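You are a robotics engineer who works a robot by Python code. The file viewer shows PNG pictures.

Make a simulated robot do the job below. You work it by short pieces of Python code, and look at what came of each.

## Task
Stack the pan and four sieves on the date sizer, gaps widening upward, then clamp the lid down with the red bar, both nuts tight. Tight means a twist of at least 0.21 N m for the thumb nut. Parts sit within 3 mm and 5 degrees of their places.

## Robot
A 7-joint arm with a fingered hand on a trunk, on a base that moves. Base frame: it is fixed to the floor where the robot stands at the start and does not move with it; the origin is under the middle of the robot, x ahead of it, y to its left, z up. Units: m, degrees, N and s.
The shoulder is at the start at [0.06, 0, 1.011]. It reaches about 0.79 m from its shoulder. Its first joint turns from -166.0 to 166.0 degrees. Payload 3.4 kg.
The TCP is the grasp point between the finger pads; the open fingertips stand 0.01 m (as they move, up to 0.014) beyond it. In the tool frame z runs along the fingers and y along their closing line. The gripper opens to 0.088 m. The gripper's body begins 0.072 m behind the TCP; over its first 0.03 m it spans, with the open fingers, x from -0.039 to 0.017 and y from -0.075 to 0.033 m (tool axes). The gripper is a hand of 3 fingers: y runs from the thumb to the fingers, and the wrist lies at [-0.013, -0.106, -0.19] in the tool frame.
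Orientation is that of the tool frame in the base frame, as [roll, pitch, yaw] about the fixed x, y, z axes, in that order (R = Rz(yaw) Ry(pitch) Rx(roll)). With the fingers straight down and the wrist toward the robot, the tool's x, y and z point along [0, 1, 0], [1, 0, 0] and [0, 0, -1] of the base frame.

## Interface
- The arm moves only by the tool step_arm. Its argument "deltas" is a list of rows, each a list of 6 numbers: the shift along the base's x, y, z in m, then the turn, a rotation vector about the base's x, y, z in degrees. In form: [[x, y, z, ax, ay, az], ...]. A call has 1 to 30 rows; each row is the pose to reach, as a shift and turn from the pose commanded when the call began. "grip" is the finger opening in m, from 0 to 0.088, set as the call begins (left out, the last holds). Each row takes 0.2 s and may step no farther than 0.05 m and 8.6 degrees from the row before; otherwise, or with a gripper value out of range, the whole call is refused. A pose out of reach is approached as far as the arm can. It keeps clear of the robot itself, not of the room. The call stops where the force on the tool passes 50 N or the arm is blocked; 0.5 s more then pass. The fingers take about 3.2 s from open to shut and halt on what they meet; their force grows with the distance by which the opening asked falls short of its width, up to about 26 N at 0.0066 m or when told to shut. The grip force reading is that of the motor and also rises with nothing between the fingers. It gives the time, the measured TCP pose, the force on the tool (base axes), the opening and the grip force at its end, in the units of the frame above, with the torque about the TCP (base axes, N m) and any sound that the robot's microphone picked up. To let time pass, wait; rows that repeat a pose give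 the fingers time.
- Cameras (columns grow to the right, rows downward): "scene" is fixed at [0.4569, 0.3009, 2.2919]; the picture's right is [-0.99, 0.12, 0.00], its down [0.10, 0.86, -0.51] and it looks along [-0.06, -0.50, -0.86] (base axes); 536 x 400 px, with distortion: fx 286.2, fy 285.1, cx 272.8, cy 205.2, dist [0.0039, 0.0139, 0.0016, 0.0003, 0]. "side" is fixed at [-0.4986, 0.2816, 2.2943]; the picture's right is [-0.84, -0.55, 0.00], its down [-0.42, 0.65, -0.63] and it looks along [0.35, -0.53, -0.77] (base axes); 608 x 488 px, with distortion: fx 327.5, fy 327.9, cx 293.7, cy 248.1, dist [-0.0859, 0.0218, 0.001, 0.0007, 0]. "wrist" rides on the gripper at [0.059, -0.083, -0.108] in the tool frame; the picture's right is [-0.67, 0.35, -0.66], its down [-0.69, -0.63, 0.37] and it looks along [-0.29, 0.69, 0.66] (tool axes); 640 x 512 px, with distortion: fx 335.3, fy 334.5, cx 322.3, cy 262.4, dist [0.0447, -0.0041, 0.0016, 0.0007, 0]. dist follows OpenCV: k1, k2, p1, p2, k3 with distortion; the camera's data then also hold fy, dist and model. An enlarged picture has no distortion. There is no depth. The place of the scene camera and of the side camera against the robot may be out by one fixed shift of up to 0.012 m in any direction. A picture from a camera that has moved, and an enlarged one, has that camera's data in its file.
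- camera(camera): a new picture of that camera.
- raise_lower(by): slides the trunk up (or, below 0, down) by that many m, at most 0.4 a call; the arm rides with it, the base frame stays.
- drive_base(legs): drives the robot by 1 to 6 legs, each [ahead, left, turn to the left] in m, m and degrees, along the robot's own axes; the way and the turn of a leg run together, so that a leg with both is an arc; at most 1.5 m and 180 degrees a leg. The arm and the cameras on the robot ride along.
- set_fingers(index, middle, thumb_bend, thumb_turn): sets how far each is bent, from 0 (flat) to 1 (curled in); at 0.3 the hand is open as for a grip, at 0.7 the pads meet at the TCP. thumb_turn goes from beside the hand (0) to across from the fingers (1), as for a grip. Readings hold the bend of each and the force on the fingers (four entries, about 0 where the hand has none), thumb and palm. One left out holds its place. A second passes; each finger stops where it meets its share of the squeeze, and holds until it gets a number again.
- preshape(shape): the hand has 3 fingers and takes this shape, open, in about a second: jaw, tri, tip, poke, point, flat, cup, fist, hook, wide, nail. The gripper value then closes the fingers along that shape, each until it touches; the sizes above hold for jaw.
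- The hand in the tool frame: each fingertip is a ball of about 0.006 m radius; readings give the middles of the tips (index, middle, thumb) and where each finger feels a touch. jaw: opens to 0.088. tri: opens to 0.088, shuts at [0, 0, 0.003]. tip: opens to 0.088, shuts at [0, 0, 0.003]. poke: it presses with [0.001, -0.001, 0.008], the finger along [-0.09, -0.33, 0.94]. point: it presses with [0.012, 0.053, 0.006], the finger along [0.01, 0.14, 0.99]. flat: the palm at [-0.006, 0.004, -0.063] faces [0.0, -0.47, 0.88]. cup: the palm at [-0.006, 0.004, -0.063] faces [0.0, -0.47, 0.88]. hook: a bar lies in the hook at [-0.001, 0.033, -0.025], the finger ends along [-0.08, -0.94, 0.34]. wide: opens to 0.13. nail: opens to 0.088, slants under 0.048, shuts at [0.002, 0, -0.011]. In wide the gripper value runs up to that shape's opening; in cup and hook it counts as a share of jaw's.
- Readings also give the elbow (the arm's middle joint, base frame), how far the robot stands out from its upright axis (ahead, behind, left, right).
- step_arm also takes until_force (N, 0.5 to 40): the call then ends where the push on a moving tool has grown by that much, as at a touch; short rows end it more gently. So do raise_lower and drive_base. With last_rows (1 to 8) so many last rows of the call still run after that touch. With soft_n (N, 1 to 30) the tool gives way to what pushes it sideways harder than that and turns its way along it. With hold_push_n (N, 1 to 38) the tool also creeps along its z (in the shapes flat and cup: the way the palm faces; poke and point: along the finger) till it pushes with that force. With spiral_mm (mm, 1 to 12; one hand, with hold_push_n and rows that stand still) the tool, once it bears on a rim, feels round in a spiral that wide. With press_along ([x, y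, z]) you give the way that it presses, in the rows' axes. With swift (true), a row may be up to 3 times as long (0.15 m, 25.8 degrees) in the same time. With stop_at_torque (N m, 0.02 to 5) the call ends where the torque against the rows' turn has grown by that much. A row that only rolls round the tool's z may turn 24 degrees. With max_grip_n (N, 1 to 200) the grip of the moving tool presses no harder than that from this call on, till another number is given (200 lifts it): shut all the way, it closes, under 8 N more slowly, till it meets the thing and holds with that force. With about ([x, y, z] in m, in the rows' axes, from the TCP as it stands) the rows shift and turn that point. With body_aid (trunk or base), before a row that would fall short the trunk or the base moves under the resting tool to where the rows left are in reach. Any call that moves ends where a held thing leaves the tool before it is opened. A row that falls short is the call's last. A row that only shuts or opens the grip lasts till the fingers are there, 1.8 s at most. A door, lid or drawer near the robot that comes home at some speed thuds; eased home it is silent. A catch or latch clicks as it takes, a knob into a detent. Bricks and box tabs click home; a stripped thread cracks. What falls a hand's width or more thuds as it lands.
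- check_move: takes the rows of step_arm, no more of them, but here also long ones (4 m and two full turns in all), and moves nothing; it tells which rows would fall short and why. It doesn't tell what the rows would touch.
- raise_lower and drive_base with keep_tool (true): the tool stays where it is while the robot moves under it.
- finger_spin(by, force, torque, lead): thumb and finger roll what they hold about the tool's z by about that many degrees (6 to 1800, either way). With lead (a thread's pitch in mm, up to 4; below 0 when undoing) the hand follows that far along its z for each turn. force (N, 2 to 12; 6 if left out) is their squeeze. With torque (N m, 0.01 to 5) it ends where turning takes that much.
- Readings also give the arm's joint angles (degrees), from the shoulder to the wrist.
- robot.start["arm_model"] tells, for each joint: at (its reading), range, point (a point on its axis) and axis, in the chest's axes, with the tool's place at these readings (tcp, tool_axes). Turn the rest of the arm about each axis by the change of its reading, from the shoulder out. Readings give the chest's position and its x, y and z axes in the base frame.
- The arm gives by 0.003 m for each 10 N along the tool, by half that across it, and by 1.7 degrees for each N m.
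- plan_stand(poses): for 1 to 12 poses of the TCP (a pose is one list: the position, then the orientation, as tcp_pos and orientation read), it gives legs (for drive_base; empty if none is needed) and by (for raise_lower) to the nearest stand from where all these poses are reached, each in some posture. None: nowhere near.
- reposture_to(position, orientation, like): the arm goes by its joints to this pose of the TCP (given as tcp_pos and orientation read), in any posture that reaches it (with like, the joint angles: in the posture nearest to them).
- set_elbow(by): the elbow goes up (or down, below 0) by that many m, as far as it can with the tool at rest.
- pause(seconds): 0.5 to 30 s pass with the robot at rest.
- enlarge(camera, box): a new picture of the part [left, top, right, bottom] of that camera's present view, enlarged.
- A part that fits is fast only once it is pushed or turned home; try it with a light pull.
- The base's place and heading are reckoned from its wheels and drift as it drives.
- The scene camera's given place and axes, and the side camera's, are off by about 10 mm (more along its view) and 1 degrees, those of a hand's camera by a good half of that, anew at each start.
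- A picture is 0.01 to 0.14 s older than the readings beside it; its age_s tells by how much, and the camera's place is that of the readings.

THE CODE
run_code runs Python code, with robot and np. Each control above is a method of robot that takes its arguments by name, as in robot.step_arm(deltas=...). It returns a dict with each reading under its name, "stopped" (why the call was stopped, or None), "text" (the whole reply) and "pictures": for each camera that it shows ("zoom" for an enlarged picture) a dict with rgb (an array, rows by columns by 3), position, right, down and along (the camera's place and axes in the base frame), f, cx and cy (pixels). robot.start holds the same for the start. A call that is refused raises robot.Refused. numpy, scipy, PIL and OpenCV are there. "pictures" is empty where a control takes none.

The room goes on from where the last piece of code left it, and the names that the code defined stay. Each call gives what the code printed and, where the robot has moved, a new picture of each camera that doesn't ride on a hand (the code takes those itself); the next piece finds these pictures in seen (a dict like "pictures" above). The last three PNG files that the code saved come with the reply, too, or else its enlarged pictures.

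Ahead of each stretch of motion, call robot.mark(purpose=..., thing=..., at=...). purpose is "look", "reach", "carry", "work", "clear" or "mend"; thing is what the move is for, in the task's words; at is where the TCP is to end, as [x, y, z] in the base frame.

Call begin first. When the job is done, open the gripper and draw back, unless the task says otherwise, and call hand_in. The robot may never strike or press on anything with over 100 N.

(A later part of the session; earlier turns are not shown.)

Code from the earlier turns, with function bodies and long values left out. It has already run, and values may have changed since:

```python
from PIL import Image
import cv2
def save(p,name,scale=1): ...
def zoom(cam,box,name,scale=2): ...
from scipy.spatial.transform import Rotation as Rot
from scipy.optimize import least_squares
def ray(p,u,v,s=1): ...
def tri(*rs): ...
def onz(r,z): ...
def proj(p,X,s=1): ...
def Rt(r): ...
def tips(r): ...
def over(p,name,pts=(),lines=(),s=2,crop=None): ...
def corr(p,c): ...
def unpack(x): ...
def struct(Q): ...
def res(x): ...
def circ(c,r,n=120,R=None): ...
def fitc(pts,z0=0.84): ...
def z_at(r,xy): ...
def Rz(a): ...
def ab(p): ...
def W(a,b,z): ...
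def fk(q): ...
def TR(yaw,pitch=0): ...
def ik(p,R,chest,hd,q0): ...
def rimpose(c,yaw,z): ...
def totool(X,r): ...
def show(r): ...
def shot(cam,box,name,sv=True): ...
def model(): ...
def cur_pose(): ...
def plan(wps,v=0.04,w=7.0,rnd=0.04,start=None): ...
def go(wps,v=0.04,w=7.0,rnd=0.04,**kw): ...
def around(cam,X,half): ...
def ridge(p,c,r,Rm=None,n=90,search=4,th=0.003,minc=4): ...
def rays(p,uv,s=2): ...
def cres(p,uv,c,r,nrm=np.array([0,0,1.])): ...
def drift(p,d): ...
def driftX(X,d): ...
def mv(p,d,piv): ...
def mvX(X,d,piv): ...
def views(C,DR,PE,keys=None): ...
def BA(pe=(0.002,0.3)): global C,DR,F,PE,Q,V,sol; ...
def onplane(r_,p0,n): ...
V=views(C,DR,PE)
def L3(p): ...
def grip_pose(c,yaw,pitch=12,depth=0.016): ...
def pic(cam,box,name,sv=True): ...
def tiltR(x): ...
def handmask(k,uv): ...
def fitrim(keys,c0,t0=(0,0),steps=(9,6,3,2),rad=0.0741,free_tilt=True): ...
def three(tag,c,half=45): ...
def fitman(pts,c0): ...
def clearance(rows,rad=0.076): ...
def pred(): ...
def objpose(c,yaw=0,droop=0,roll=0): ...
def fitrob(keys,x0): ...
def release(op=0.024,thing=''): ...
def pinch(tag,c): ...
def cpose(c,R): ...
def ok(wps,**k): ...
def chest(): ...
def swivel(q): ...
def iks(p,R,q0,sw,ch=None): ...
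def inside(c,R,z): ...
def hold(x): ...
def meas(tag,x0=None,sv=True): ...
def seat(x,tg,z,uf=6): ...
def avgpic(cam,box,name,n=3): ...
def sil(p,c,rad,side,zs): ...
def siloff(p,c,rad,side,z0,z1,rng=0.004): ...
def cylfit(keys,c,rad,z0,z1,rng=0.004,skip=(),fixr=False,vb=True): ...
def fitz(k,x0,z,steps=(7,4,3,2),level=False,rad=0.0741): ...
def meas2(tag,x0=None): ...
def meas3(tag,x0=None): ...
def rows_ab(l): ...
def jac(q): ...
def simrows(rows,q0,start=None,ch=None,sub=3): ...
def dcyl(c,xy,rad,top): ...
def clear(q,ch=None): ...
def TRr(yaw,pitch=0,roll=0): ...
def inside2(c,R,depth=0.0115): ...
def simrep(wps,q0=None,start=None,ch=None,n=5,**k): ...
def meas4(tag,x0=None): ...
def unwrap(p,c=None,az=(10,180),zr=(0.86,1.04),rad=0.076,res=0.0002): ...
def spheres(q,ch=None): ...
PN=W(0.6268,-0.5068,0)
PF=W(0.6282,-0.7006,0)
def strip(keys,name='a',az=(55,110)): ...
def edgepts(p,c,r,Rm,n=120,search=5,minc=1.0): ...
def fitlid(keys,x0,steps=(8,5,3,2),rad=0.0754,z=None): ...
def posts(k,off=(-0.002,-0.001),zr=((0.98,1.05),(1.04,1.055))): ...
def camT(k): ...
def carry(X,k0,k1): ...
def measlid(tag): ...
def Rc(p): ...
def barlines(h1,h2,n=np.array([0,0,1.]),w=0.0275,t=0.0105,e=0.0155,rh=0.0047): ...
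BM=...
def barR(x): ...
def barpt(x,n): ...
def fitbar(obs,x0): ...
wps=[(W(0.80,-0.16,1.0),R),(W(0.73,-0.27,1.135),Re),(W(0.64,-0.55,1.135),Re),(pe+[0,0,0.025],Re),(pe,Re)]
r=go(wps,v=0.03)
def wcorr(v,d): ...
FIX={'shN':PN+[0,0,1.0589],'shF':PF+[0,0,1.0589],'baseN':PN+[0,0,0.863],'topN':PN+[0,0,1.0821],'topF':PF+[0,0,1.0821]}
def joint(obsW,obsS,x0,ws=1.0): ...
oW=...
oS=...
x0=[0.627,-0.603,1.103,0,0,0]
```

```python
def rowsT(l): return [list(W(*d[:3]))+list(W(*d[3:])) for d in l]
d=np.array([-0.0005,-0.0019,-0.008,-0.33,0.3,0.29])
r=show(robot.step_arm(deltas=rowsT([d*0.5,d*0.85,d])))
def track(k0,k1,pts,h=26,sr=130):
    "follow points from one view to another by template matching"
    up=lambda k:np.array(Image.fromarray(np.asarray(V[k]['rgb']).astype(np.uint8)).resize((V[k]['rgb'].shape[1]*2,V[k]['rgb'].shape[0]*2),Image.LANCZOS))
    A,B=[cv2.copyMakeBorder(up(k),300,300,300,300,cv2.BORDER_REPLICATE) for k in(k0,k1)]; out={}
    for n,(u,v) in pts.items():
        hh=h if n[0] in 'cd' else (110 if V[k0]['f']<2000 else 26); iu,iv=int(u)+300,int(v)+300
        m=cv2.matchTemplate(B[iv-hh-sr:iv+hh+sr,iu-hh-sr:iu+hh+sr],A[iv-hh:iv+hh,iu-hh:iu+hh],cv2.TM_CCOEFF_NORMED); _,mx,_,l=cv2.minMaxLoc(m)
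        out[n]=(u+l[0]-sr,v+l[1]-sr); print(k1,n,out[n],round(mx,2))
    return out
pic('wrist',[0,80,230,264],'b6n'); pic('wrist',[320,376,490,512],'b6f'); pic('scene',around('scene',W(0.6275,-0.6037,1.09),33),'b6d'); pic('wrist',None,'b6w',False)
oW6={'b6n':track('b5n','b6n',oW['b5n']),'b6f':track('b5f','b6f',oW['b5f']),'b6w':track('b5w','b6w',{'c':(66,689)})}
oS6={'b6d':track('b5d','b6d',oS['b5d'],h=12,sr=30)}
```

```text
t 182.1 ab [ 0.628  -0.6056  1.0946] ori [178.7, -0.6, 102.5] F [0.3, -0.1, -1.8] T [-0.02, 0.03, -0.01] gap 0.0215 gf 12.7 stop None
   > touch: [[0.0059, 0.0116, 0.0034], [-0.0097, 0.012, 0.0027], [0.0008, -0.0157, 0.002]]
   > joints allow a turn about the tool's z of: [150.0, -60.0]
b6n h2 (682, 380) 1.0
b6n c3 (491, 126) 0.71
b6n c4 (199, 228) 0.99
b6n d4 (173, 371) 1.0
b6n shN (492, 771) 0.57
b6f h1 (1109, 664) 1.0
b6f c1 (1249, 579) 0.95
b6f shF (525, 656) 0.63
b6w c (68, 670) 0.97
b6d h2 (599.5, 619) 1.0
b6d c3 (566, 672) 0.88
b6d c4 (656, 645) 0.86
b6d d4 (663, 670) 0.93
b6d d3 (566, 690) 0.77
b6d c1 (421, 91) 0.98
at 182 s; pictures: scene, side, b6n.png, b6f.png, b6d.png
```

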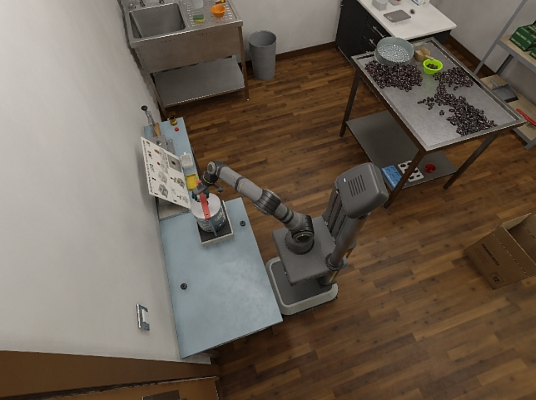

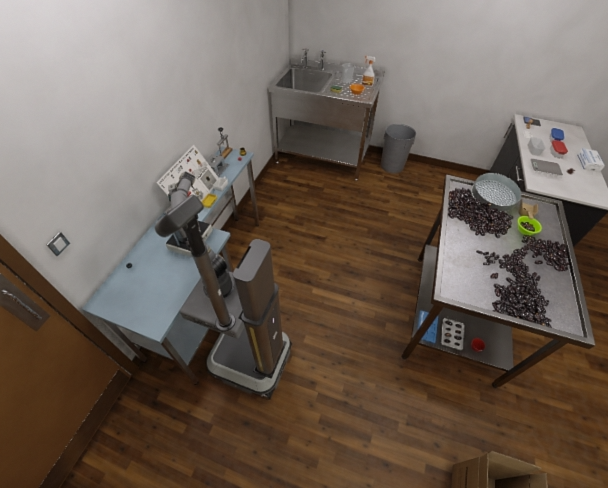

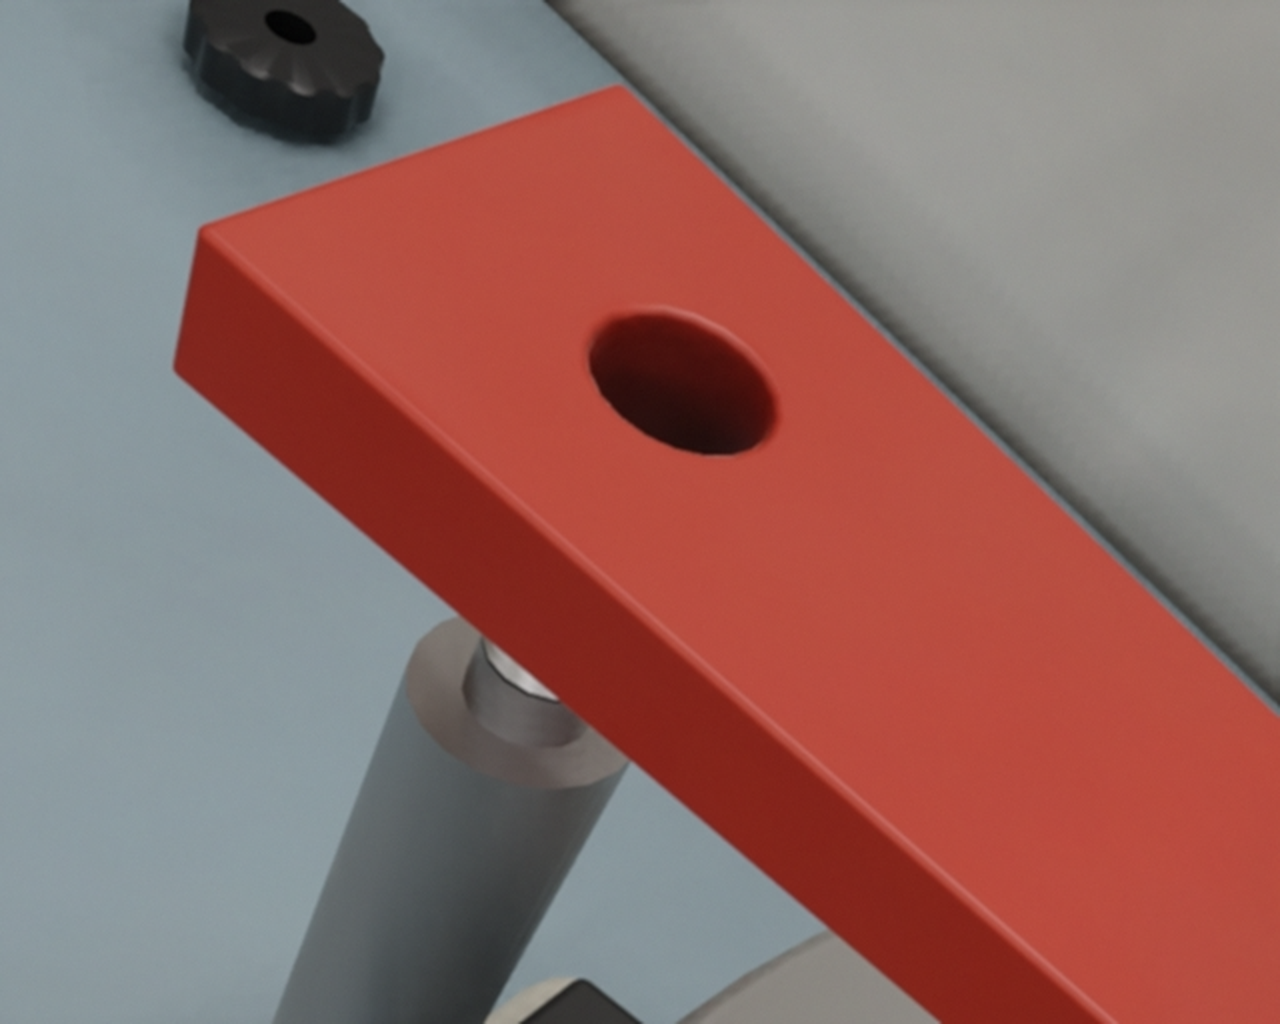

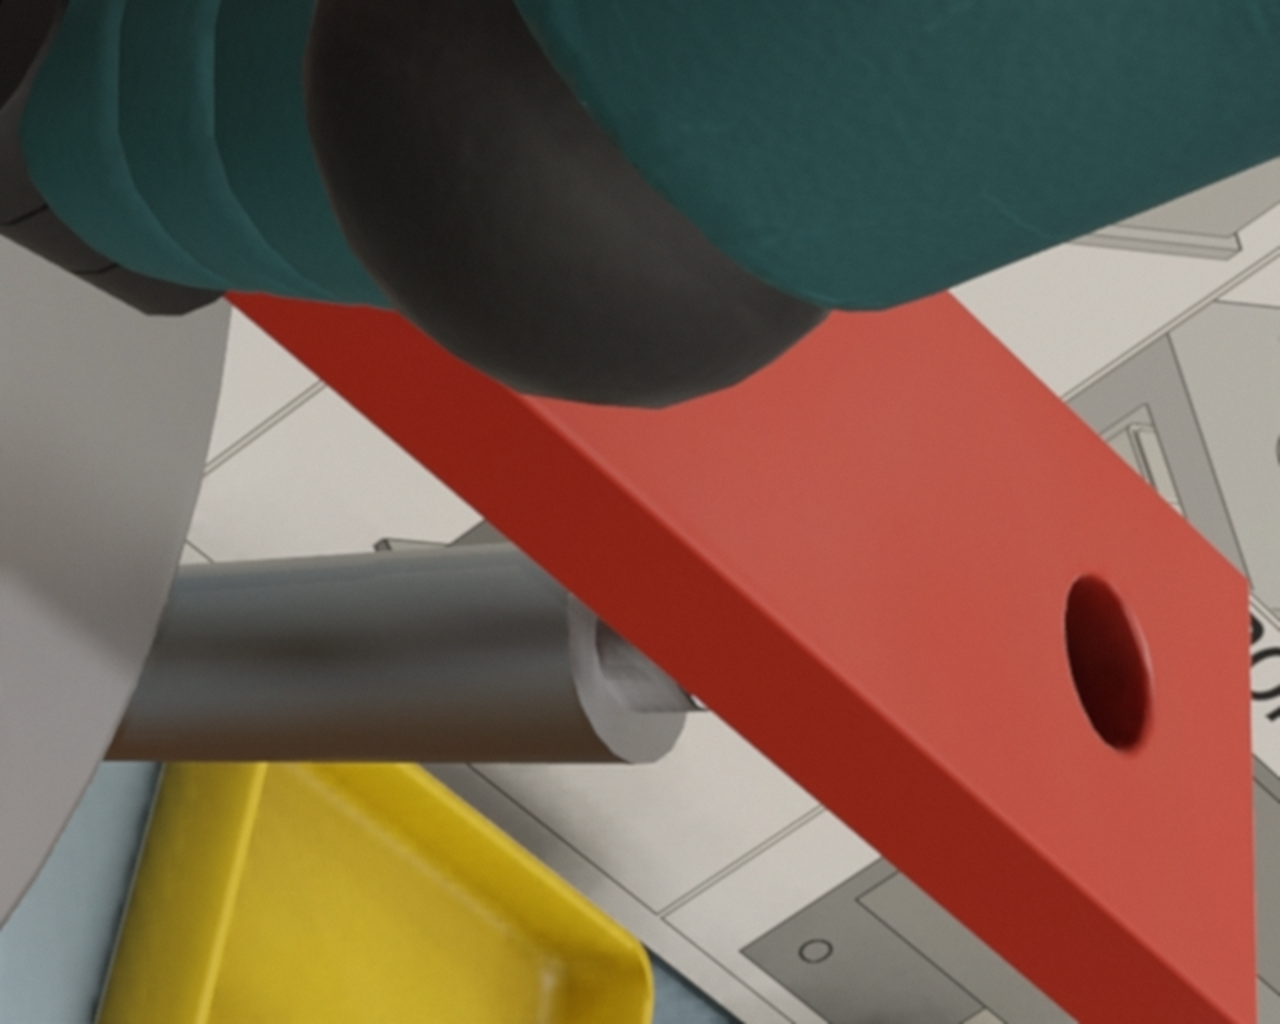

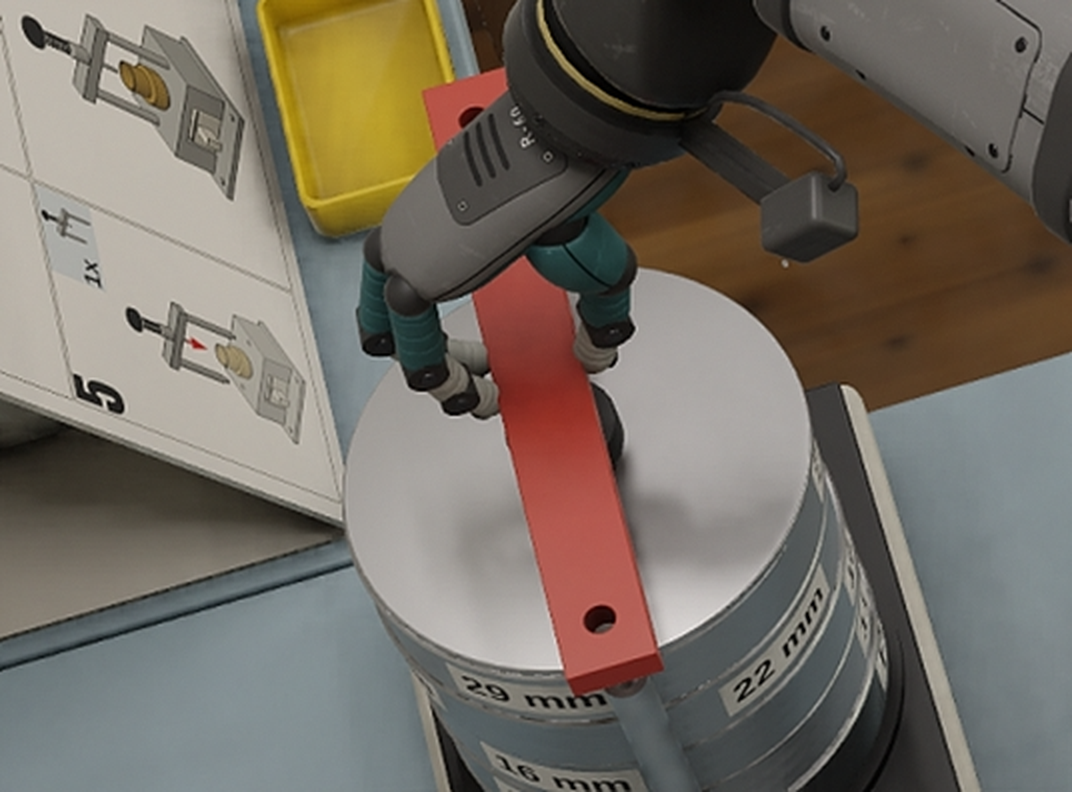

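```python
oW6={'b6n':{'h2':(682,380),'c3':(621,83),'c4':(199,228),'d4':(173,371),'shN':(527.5,700.5)},'b6f':{'h1':(1109,664),'c1':(1249,579),'shF':(626,648)},'b6w':{'baseN':(68,670)}}
oS6={'b6d':{'h2':(599.5,619),'c3':(567,677),'c4':(658,652),'d4':(663,670),'d3':(574,695),'c1':(421,91)}}
y=joint(oW6,oS6,x0,0.7); joint(oW6,{},x0);
```

```text
bar [ 0.6266 -0.6041  1.0966] [ 0.   -0.17  0.12] cam [ 0.0013  0.001  -0.0009] [-0.06  0.25  0.25] [0.986 1.003 0.97 ] rms 0.45
near hole bottom - stud top (mm) [-0.3 -0.5  2.5]
far hole bottom - stud top (mm) [-1.3 -0.3  2.5]
bar [ 0.6267 -0.604   1.0966] [-0.06  0.22  0.03] cam [ 0.0015  0.0013 -0.001 ] [-0.11  0.3   0.17] [0.986 1.003 0.972] rms 0.34
near hole bottom - stud top (mm) [-0.2 -0.4  2.4]
far hole bottom - stud top (mm) [-1.5 -0.2  2.6]
at 182 s; pictures: none, as the robot has not moved
```

```python
rows=[(0.0008,0.00035,-0.0005,0,0,0.28),(0.0008,0.00035,-0.0015,0,0,0.28)]+[(0.0008,0.00035,-0.001-0.002*i,0,0,0.28) for i in range(1,15)]
r=show(robot.step_arm(deltas=rowsT(rows),until_force=4)); print(r['finger forces'])
pic('wrist',None,'b7w'); pic('scene',around('scene',W(0.6275,-0.6037,1.06),33),'b7d');
```

```text
t 185.3 ab [ 0.6307 -0.6049  1.0747] ori [178.7, -0.7, 103.0] F [0.5, 0.4, -0.2] T [0.02, -0.02, 0.0] gap 0.0211 gf 13.2 stop stopped in row 14: the force on the tool changed by as much as was asked; the commanded pose now lies on the row's line, as far along as the tool got
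   > touch: [[0.0041, 0.0123, 0.0034], [-0.0096, 0.0118, 0.0038], [-0.0007, -0.016, 0.0018]]
   > joints allow a turn about the tool's z of: [150.0, -60.0]
   > stopped in row 14: the force on the tool changed by as much as was asked; the commanded pose now lies on the row's line, as far along as the tool got
[9.1, 3.7, 0.1, 0.0, 12.1, 0.0]
at 185 s; pictures: scene, side, b7w.png, b7d.png
```

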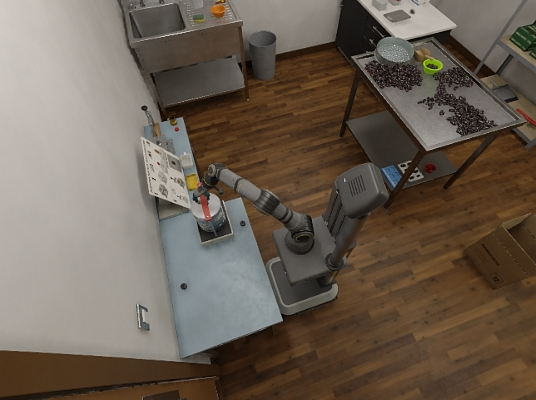

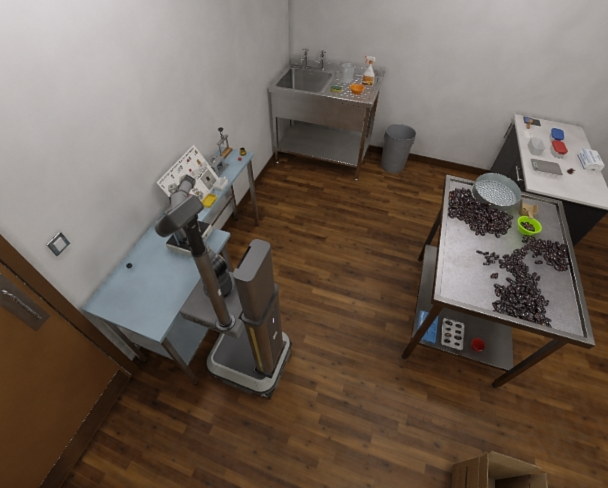

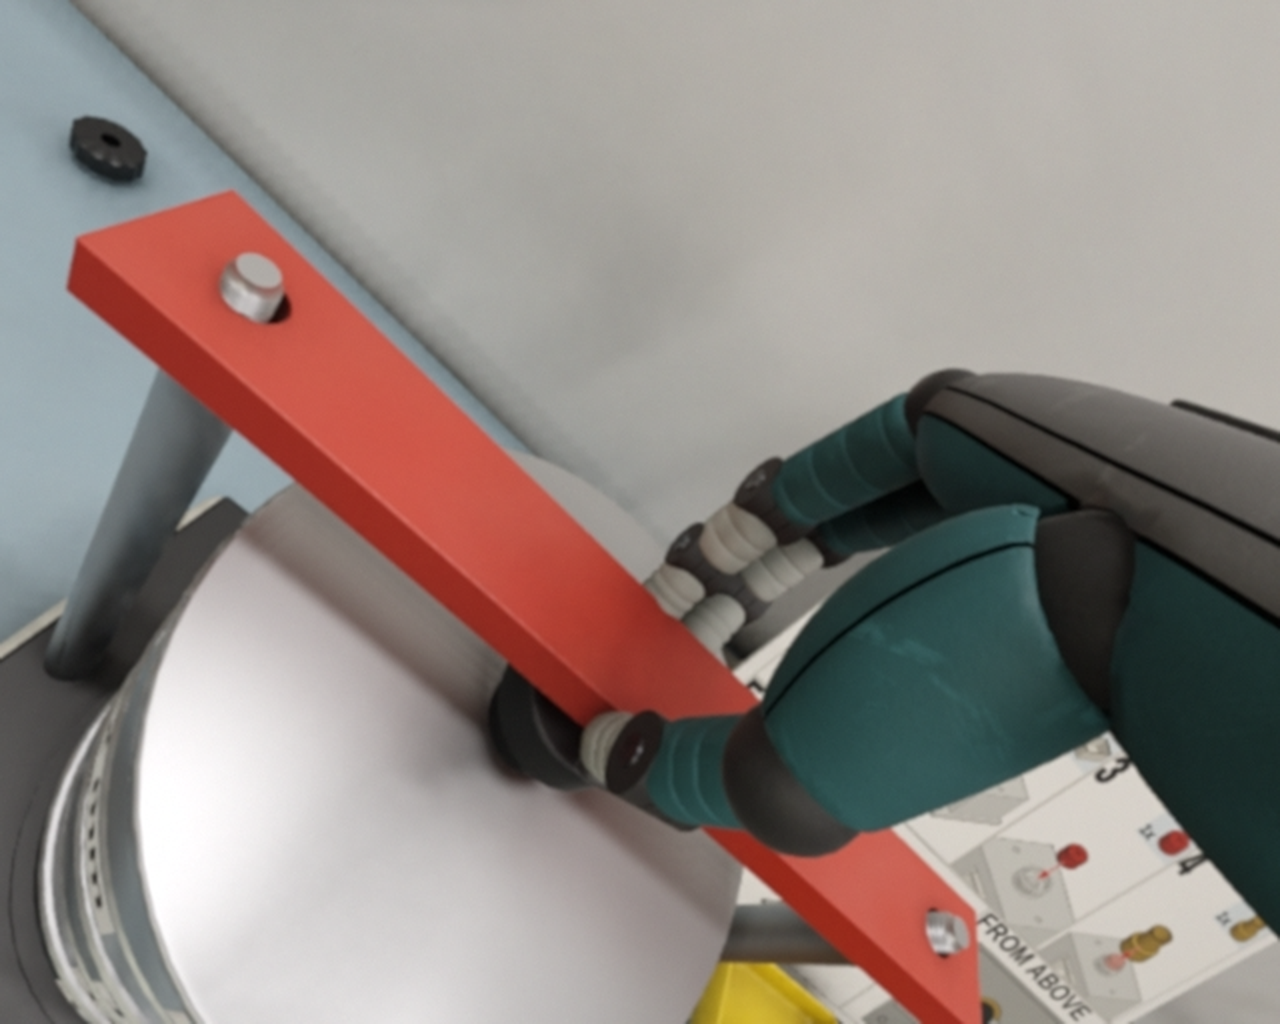

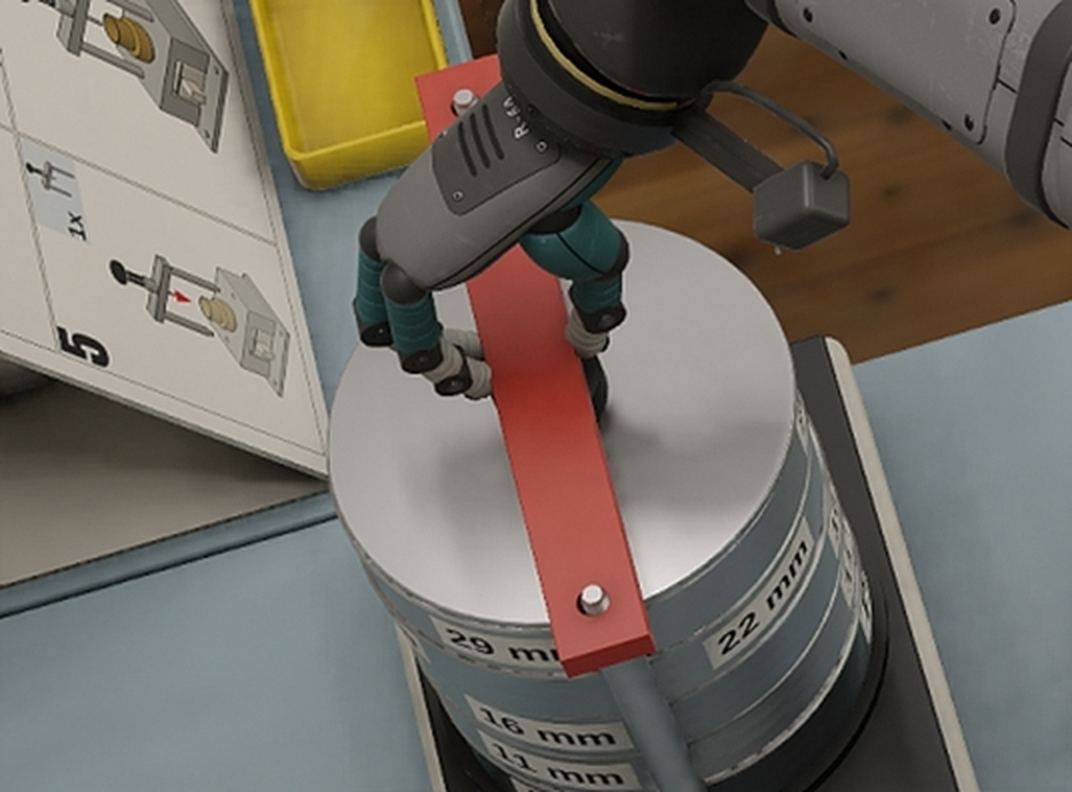

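```python
pic('wrist',[0,80,230,264],'b7n'); pic('wrist',[330,376,500,512],'b7f'); pic('wrist',[215,290,365,410],'b7k');
```

```text
at 185 s; pictures: b7n.png, b7f.png, b7k.png
```

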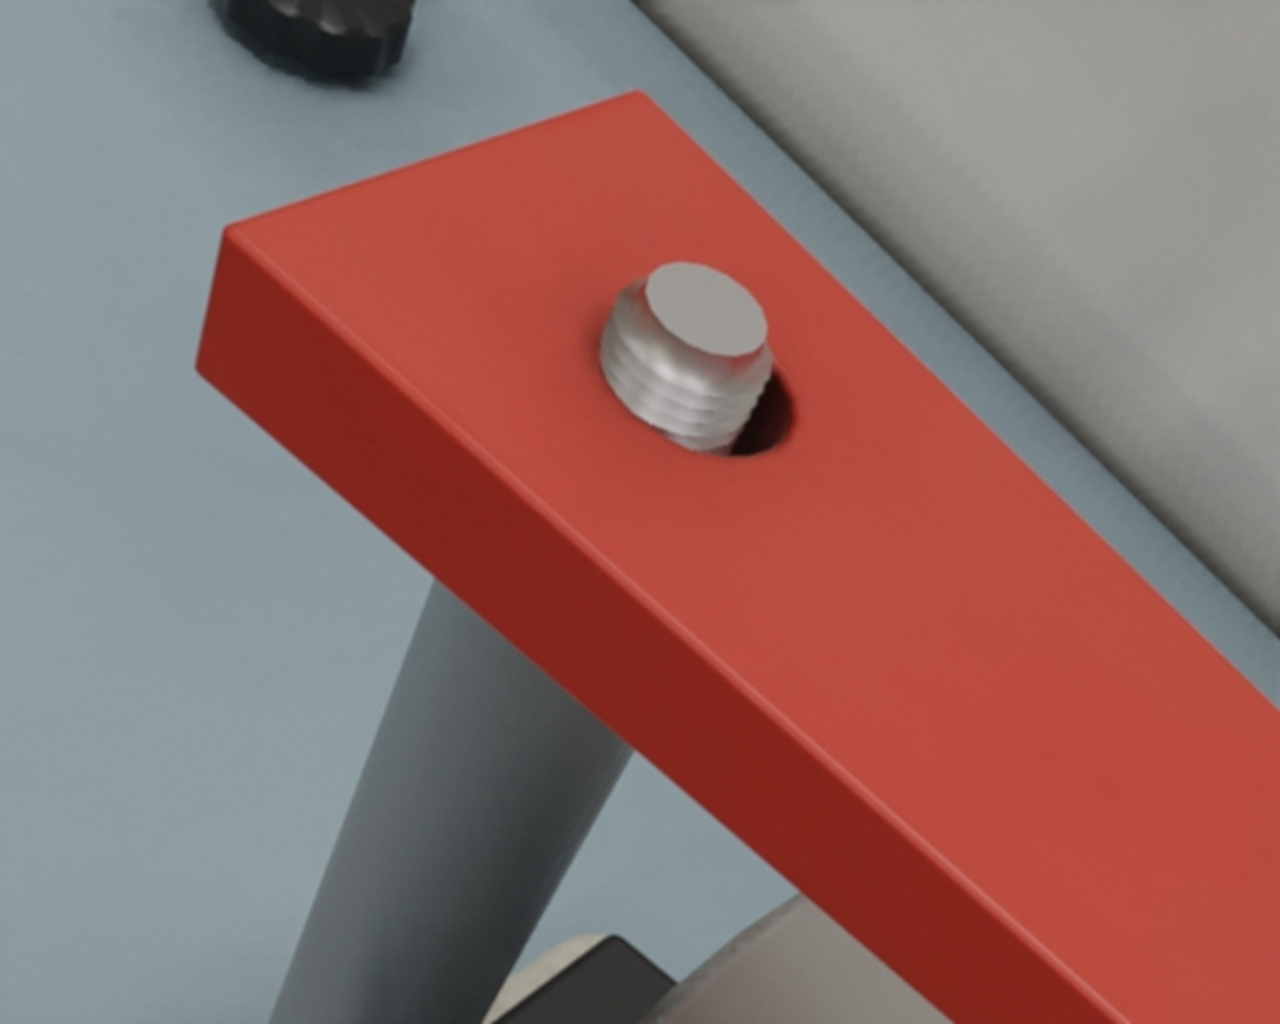

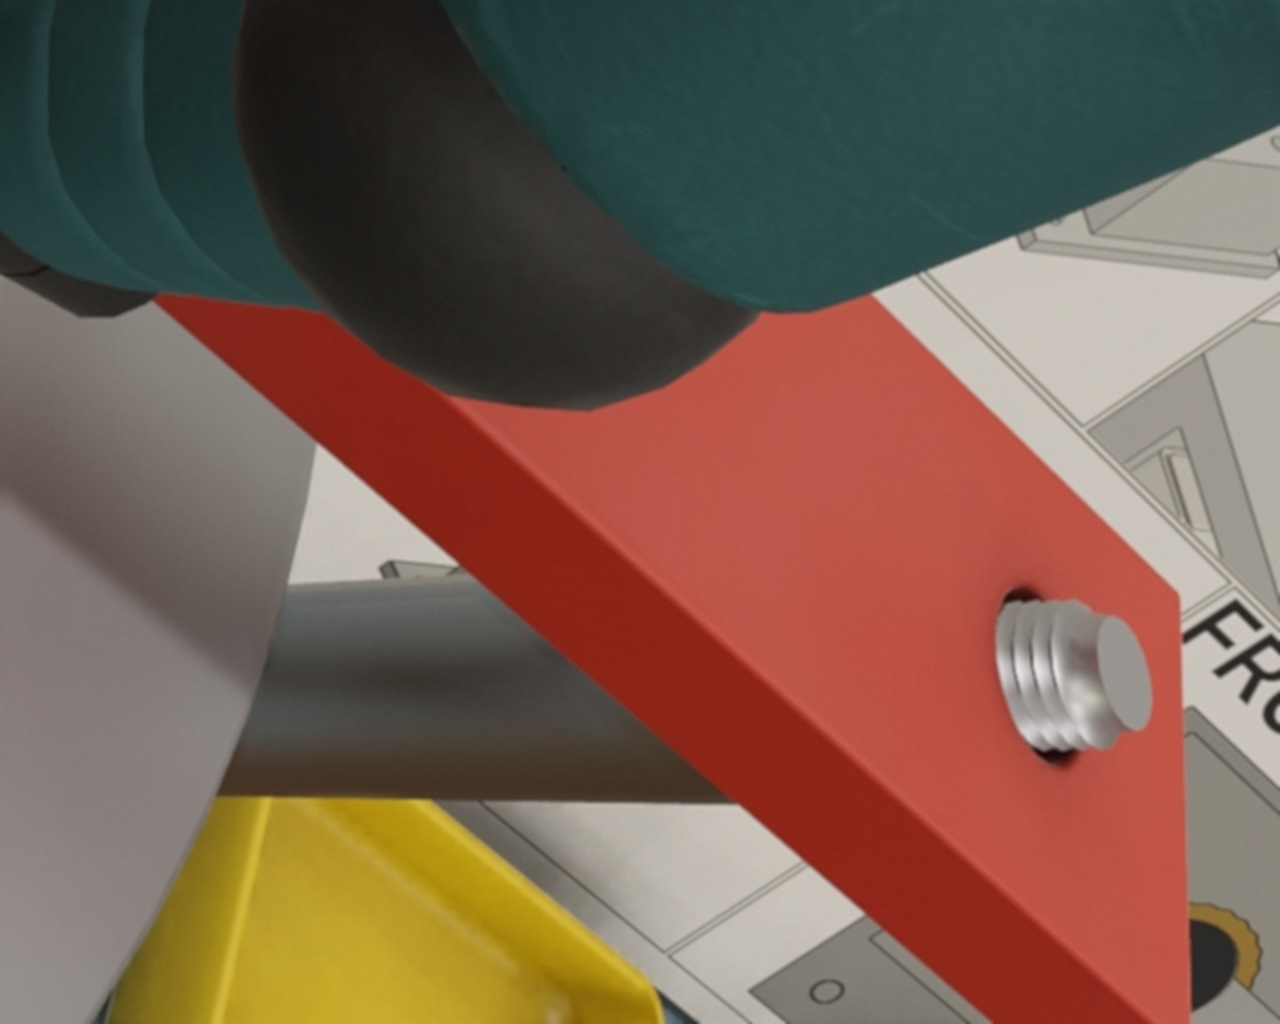

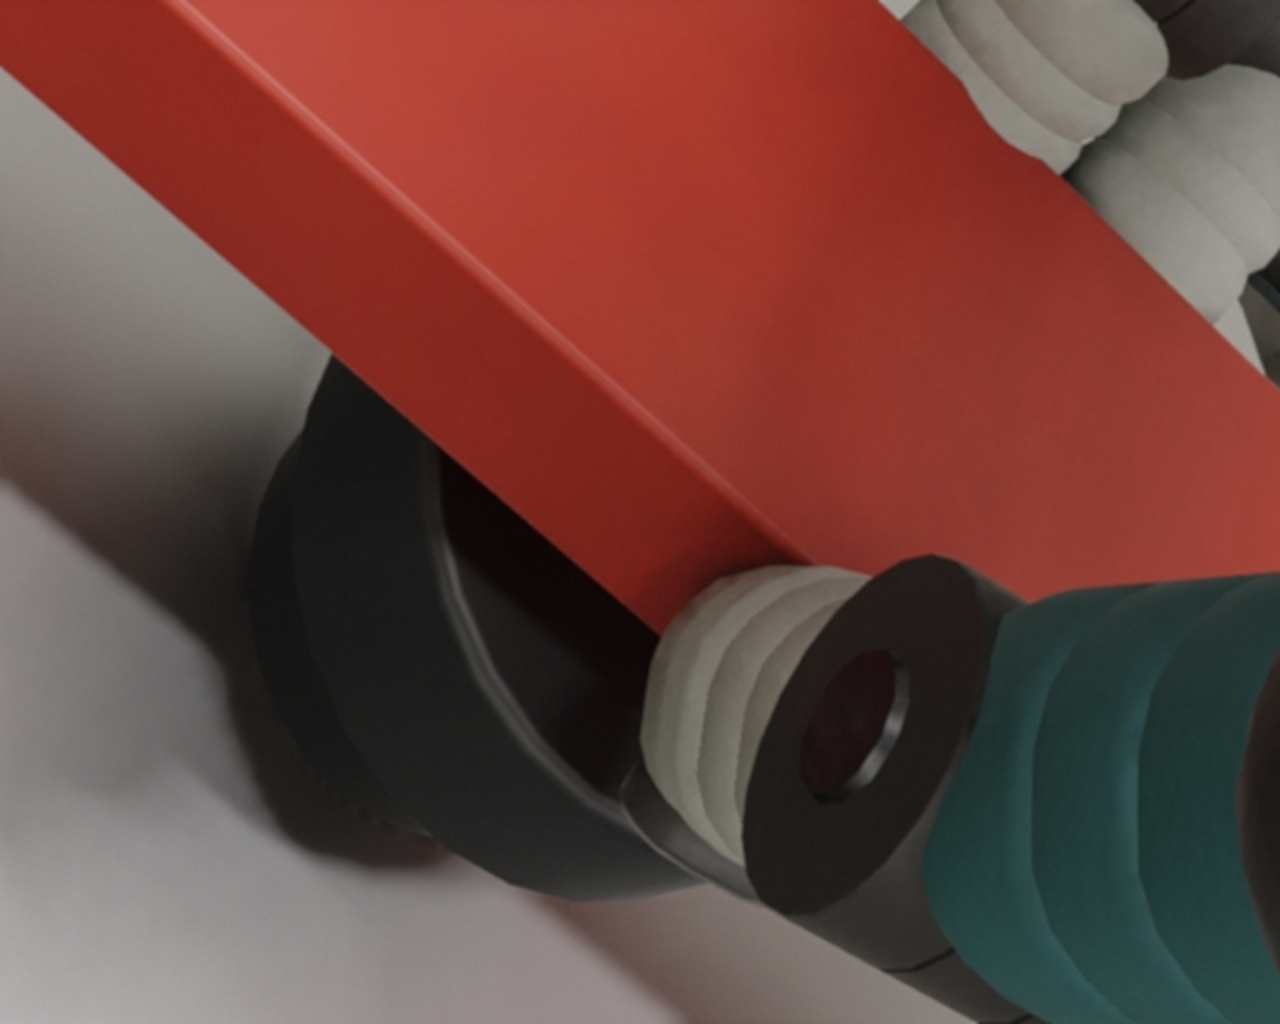

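```python
rows=[(-0.0005,0.0005,-0.001*i) for i in range(1,9)]
r=show(robot.step_arm(deltas=rows_ab(rows),until_force=6)); print(r['finger forces'])
pic('wrist',[0,60,230,244],'b8n'); pic('wrist',[350,376,520,512],'b8f'); pic('wrist',[215,290,365,410],'b8k');
```

```text
t 187.0 ab [ 0.6305 -0.6048  1.0746] ori [178.7, -0.7, 103.0] F [0.7, 0.7, 0.1] T [0.02, 0.0, 0.02] gap 0.0211 gf 13.3 stop stopped in row 6: the force on the tool changed by as much as was asked; the commanded pose now lies on the row's line, as far along as the tool got
   > touch: [[0.0034, 0.0115, 0.0042], [-0.0085, 0.0121, 0.0041], [0.0005, -0.0157, 0.0021]]
   > joints allow a turn about the tool's z of: [150.0, -60.0]
   > stopped in row 6: the force on the tool changed by as much as was asked; the commanded pose now lies on the row's line, as far along as the tool got
[9.3, 3.7, 0.0, 0.0, 12.3, 0.1]
at 187 s; pictures: scene, side, b8n.png, b8f.png, b8k.png
```

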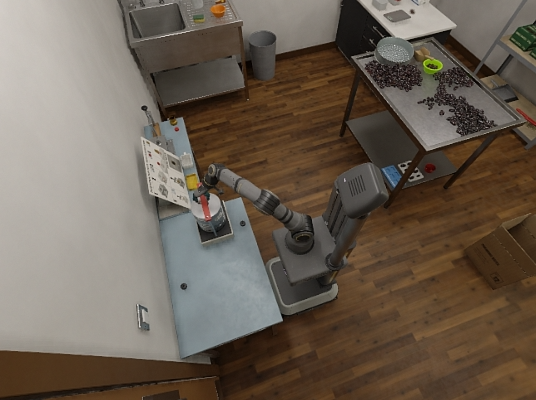

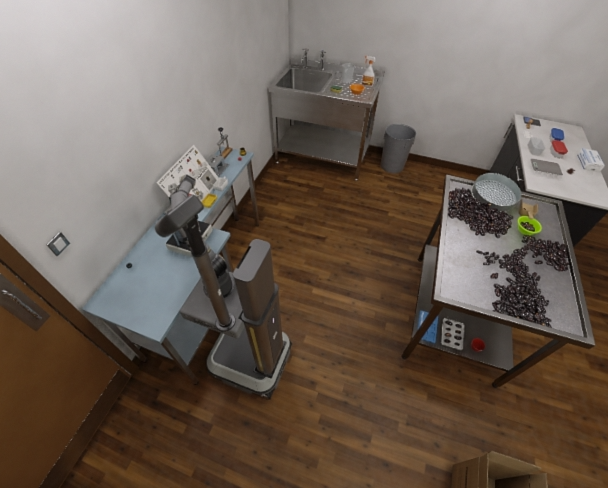

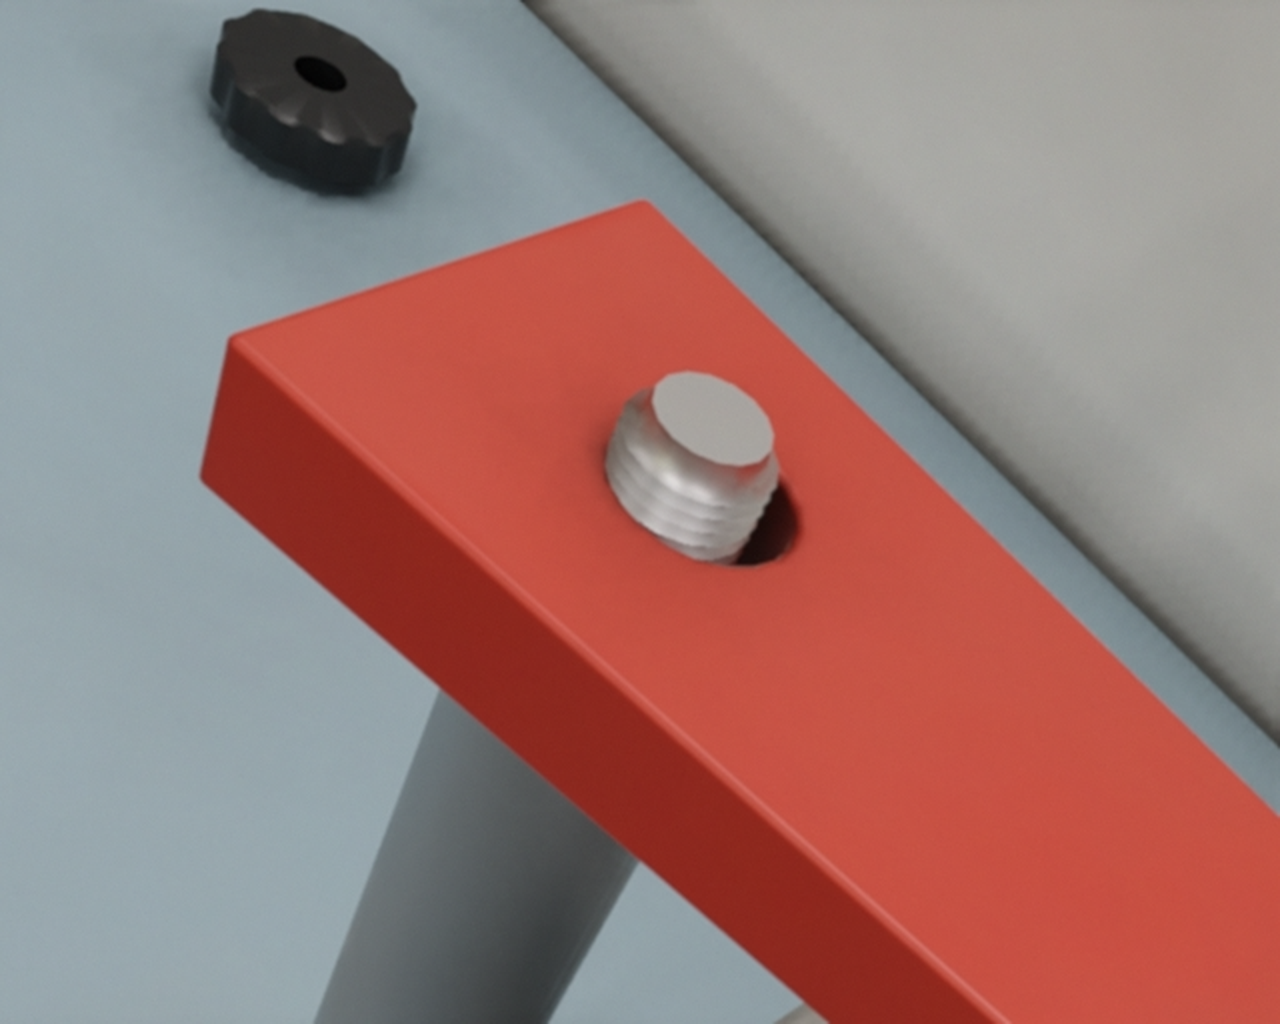

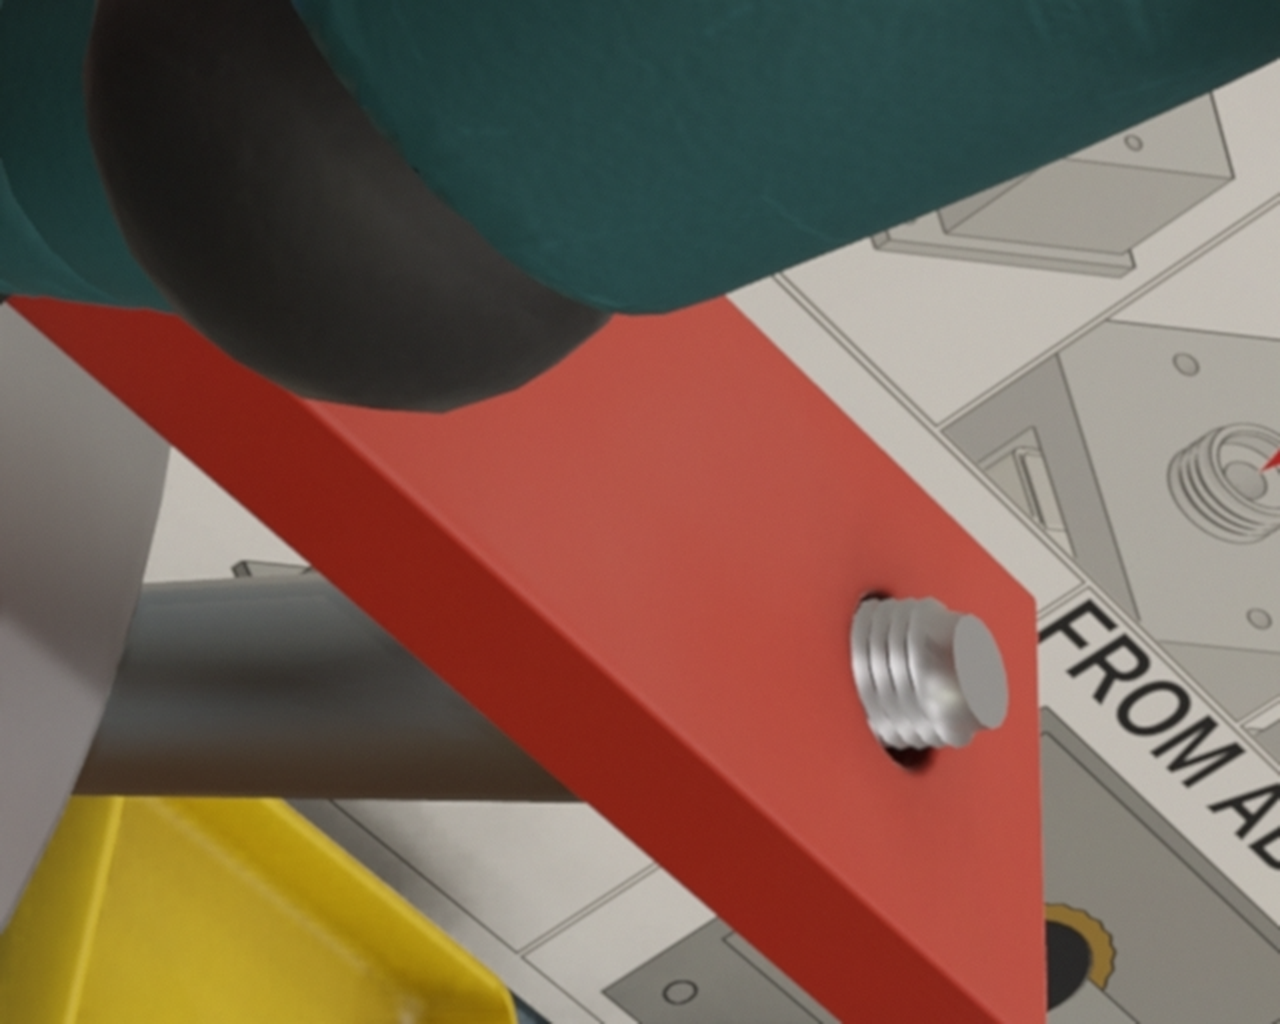

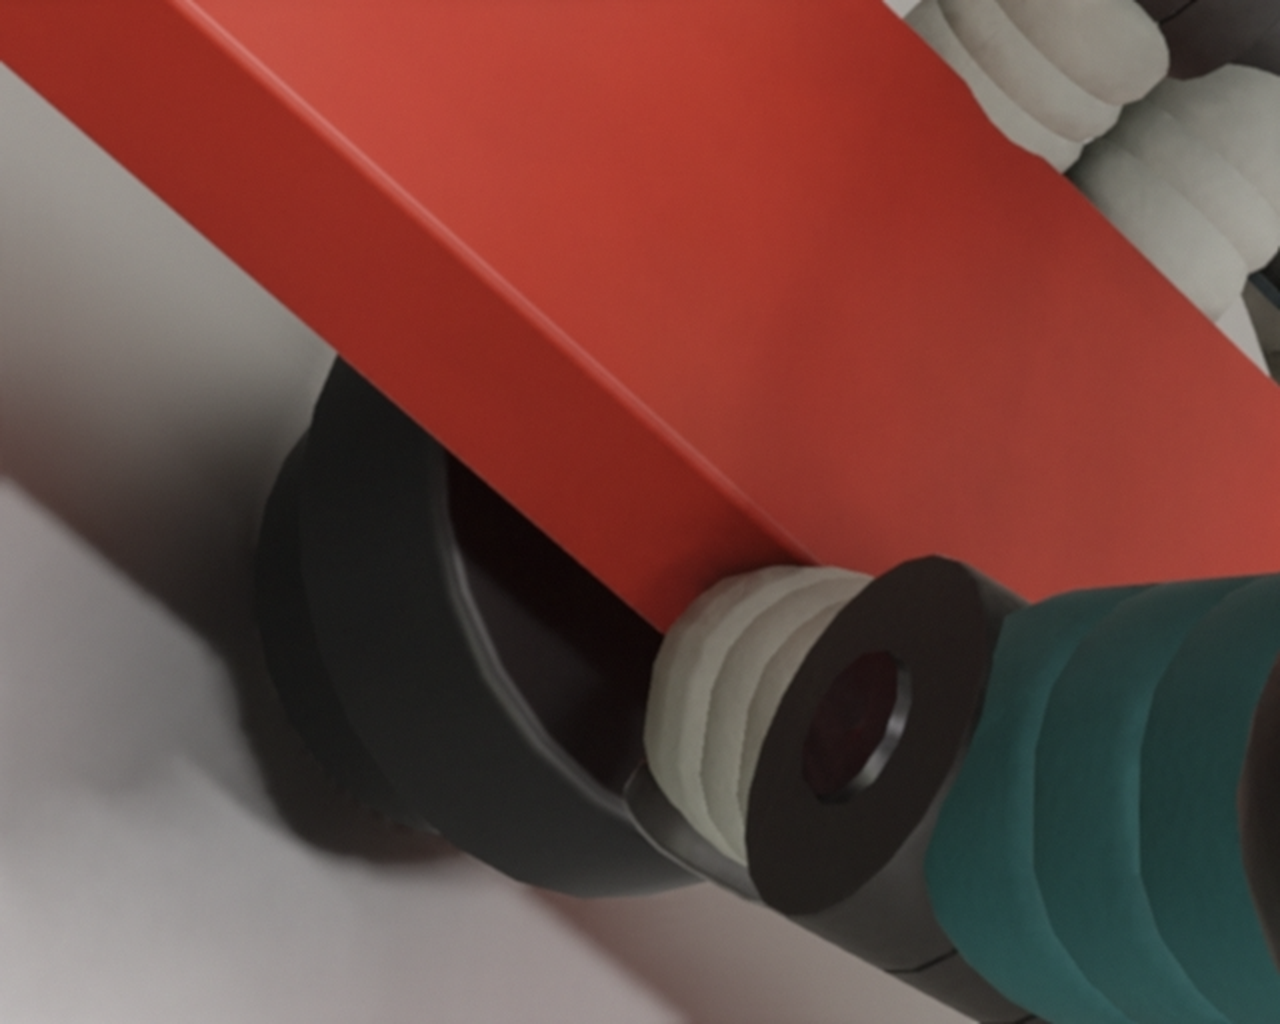

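```python
pic('scene',around('scene',W(0.6275,-0.6037,1.06),33),'b8d',False); pic('wrist',None,'b8w',False)
pic('scene',around('scene',W(0.6268,-0.5068,1.075),8),'b8e'); pic('scene',around('scene',W(0.6282,-0.7006,1.075),8),'b8g')
bN=track('b6w','b8w',{'c':(68,670)})['c']
oW8={'b8n':{'h2':(707,491),'c3':(647,199),'c4':(229,338),'d4':(199,478),'topN':(713,418)},'b8f':{'h1':(896,681),'c1':(1036,598),'topF':(981,671)},'b8w':{'baseN':bN}}
y=joint(oW8,{},[0.628,-0.604,1.077,0,0,0])
v=wcorr(V['b8n'],y[6:12]); over(v,'b8n',[],[circ(PN+[0,0,1.0821],0.0032,24),circ(PN+[0,0,y[2]],0.004,24),circ(barpt(y,'h2'),0.005,40),circ(PN+[0,0,1.03],0.007,24),circ(PN+[0,0,1.01],0.007,24)])
```

```text
b8w c (73, 658) 0.99
bar [ 0.6279 -0.6045  1.076 ] [-0.09  0.55  0.08] cam [ 0.0021  0.0019 -0.0018] [-0.03  0.07  0.07] [0.99  1.003 0.96 ] rms 0.38
near hole bottom - stud top (mm) [  0.8  -0.9 -18.2]
far hole bottom - stud top (mm) [ -0.3  -0.7 -17.9]
at 187 s; pictures: b8e.png, b8g.png, b8n.png
```

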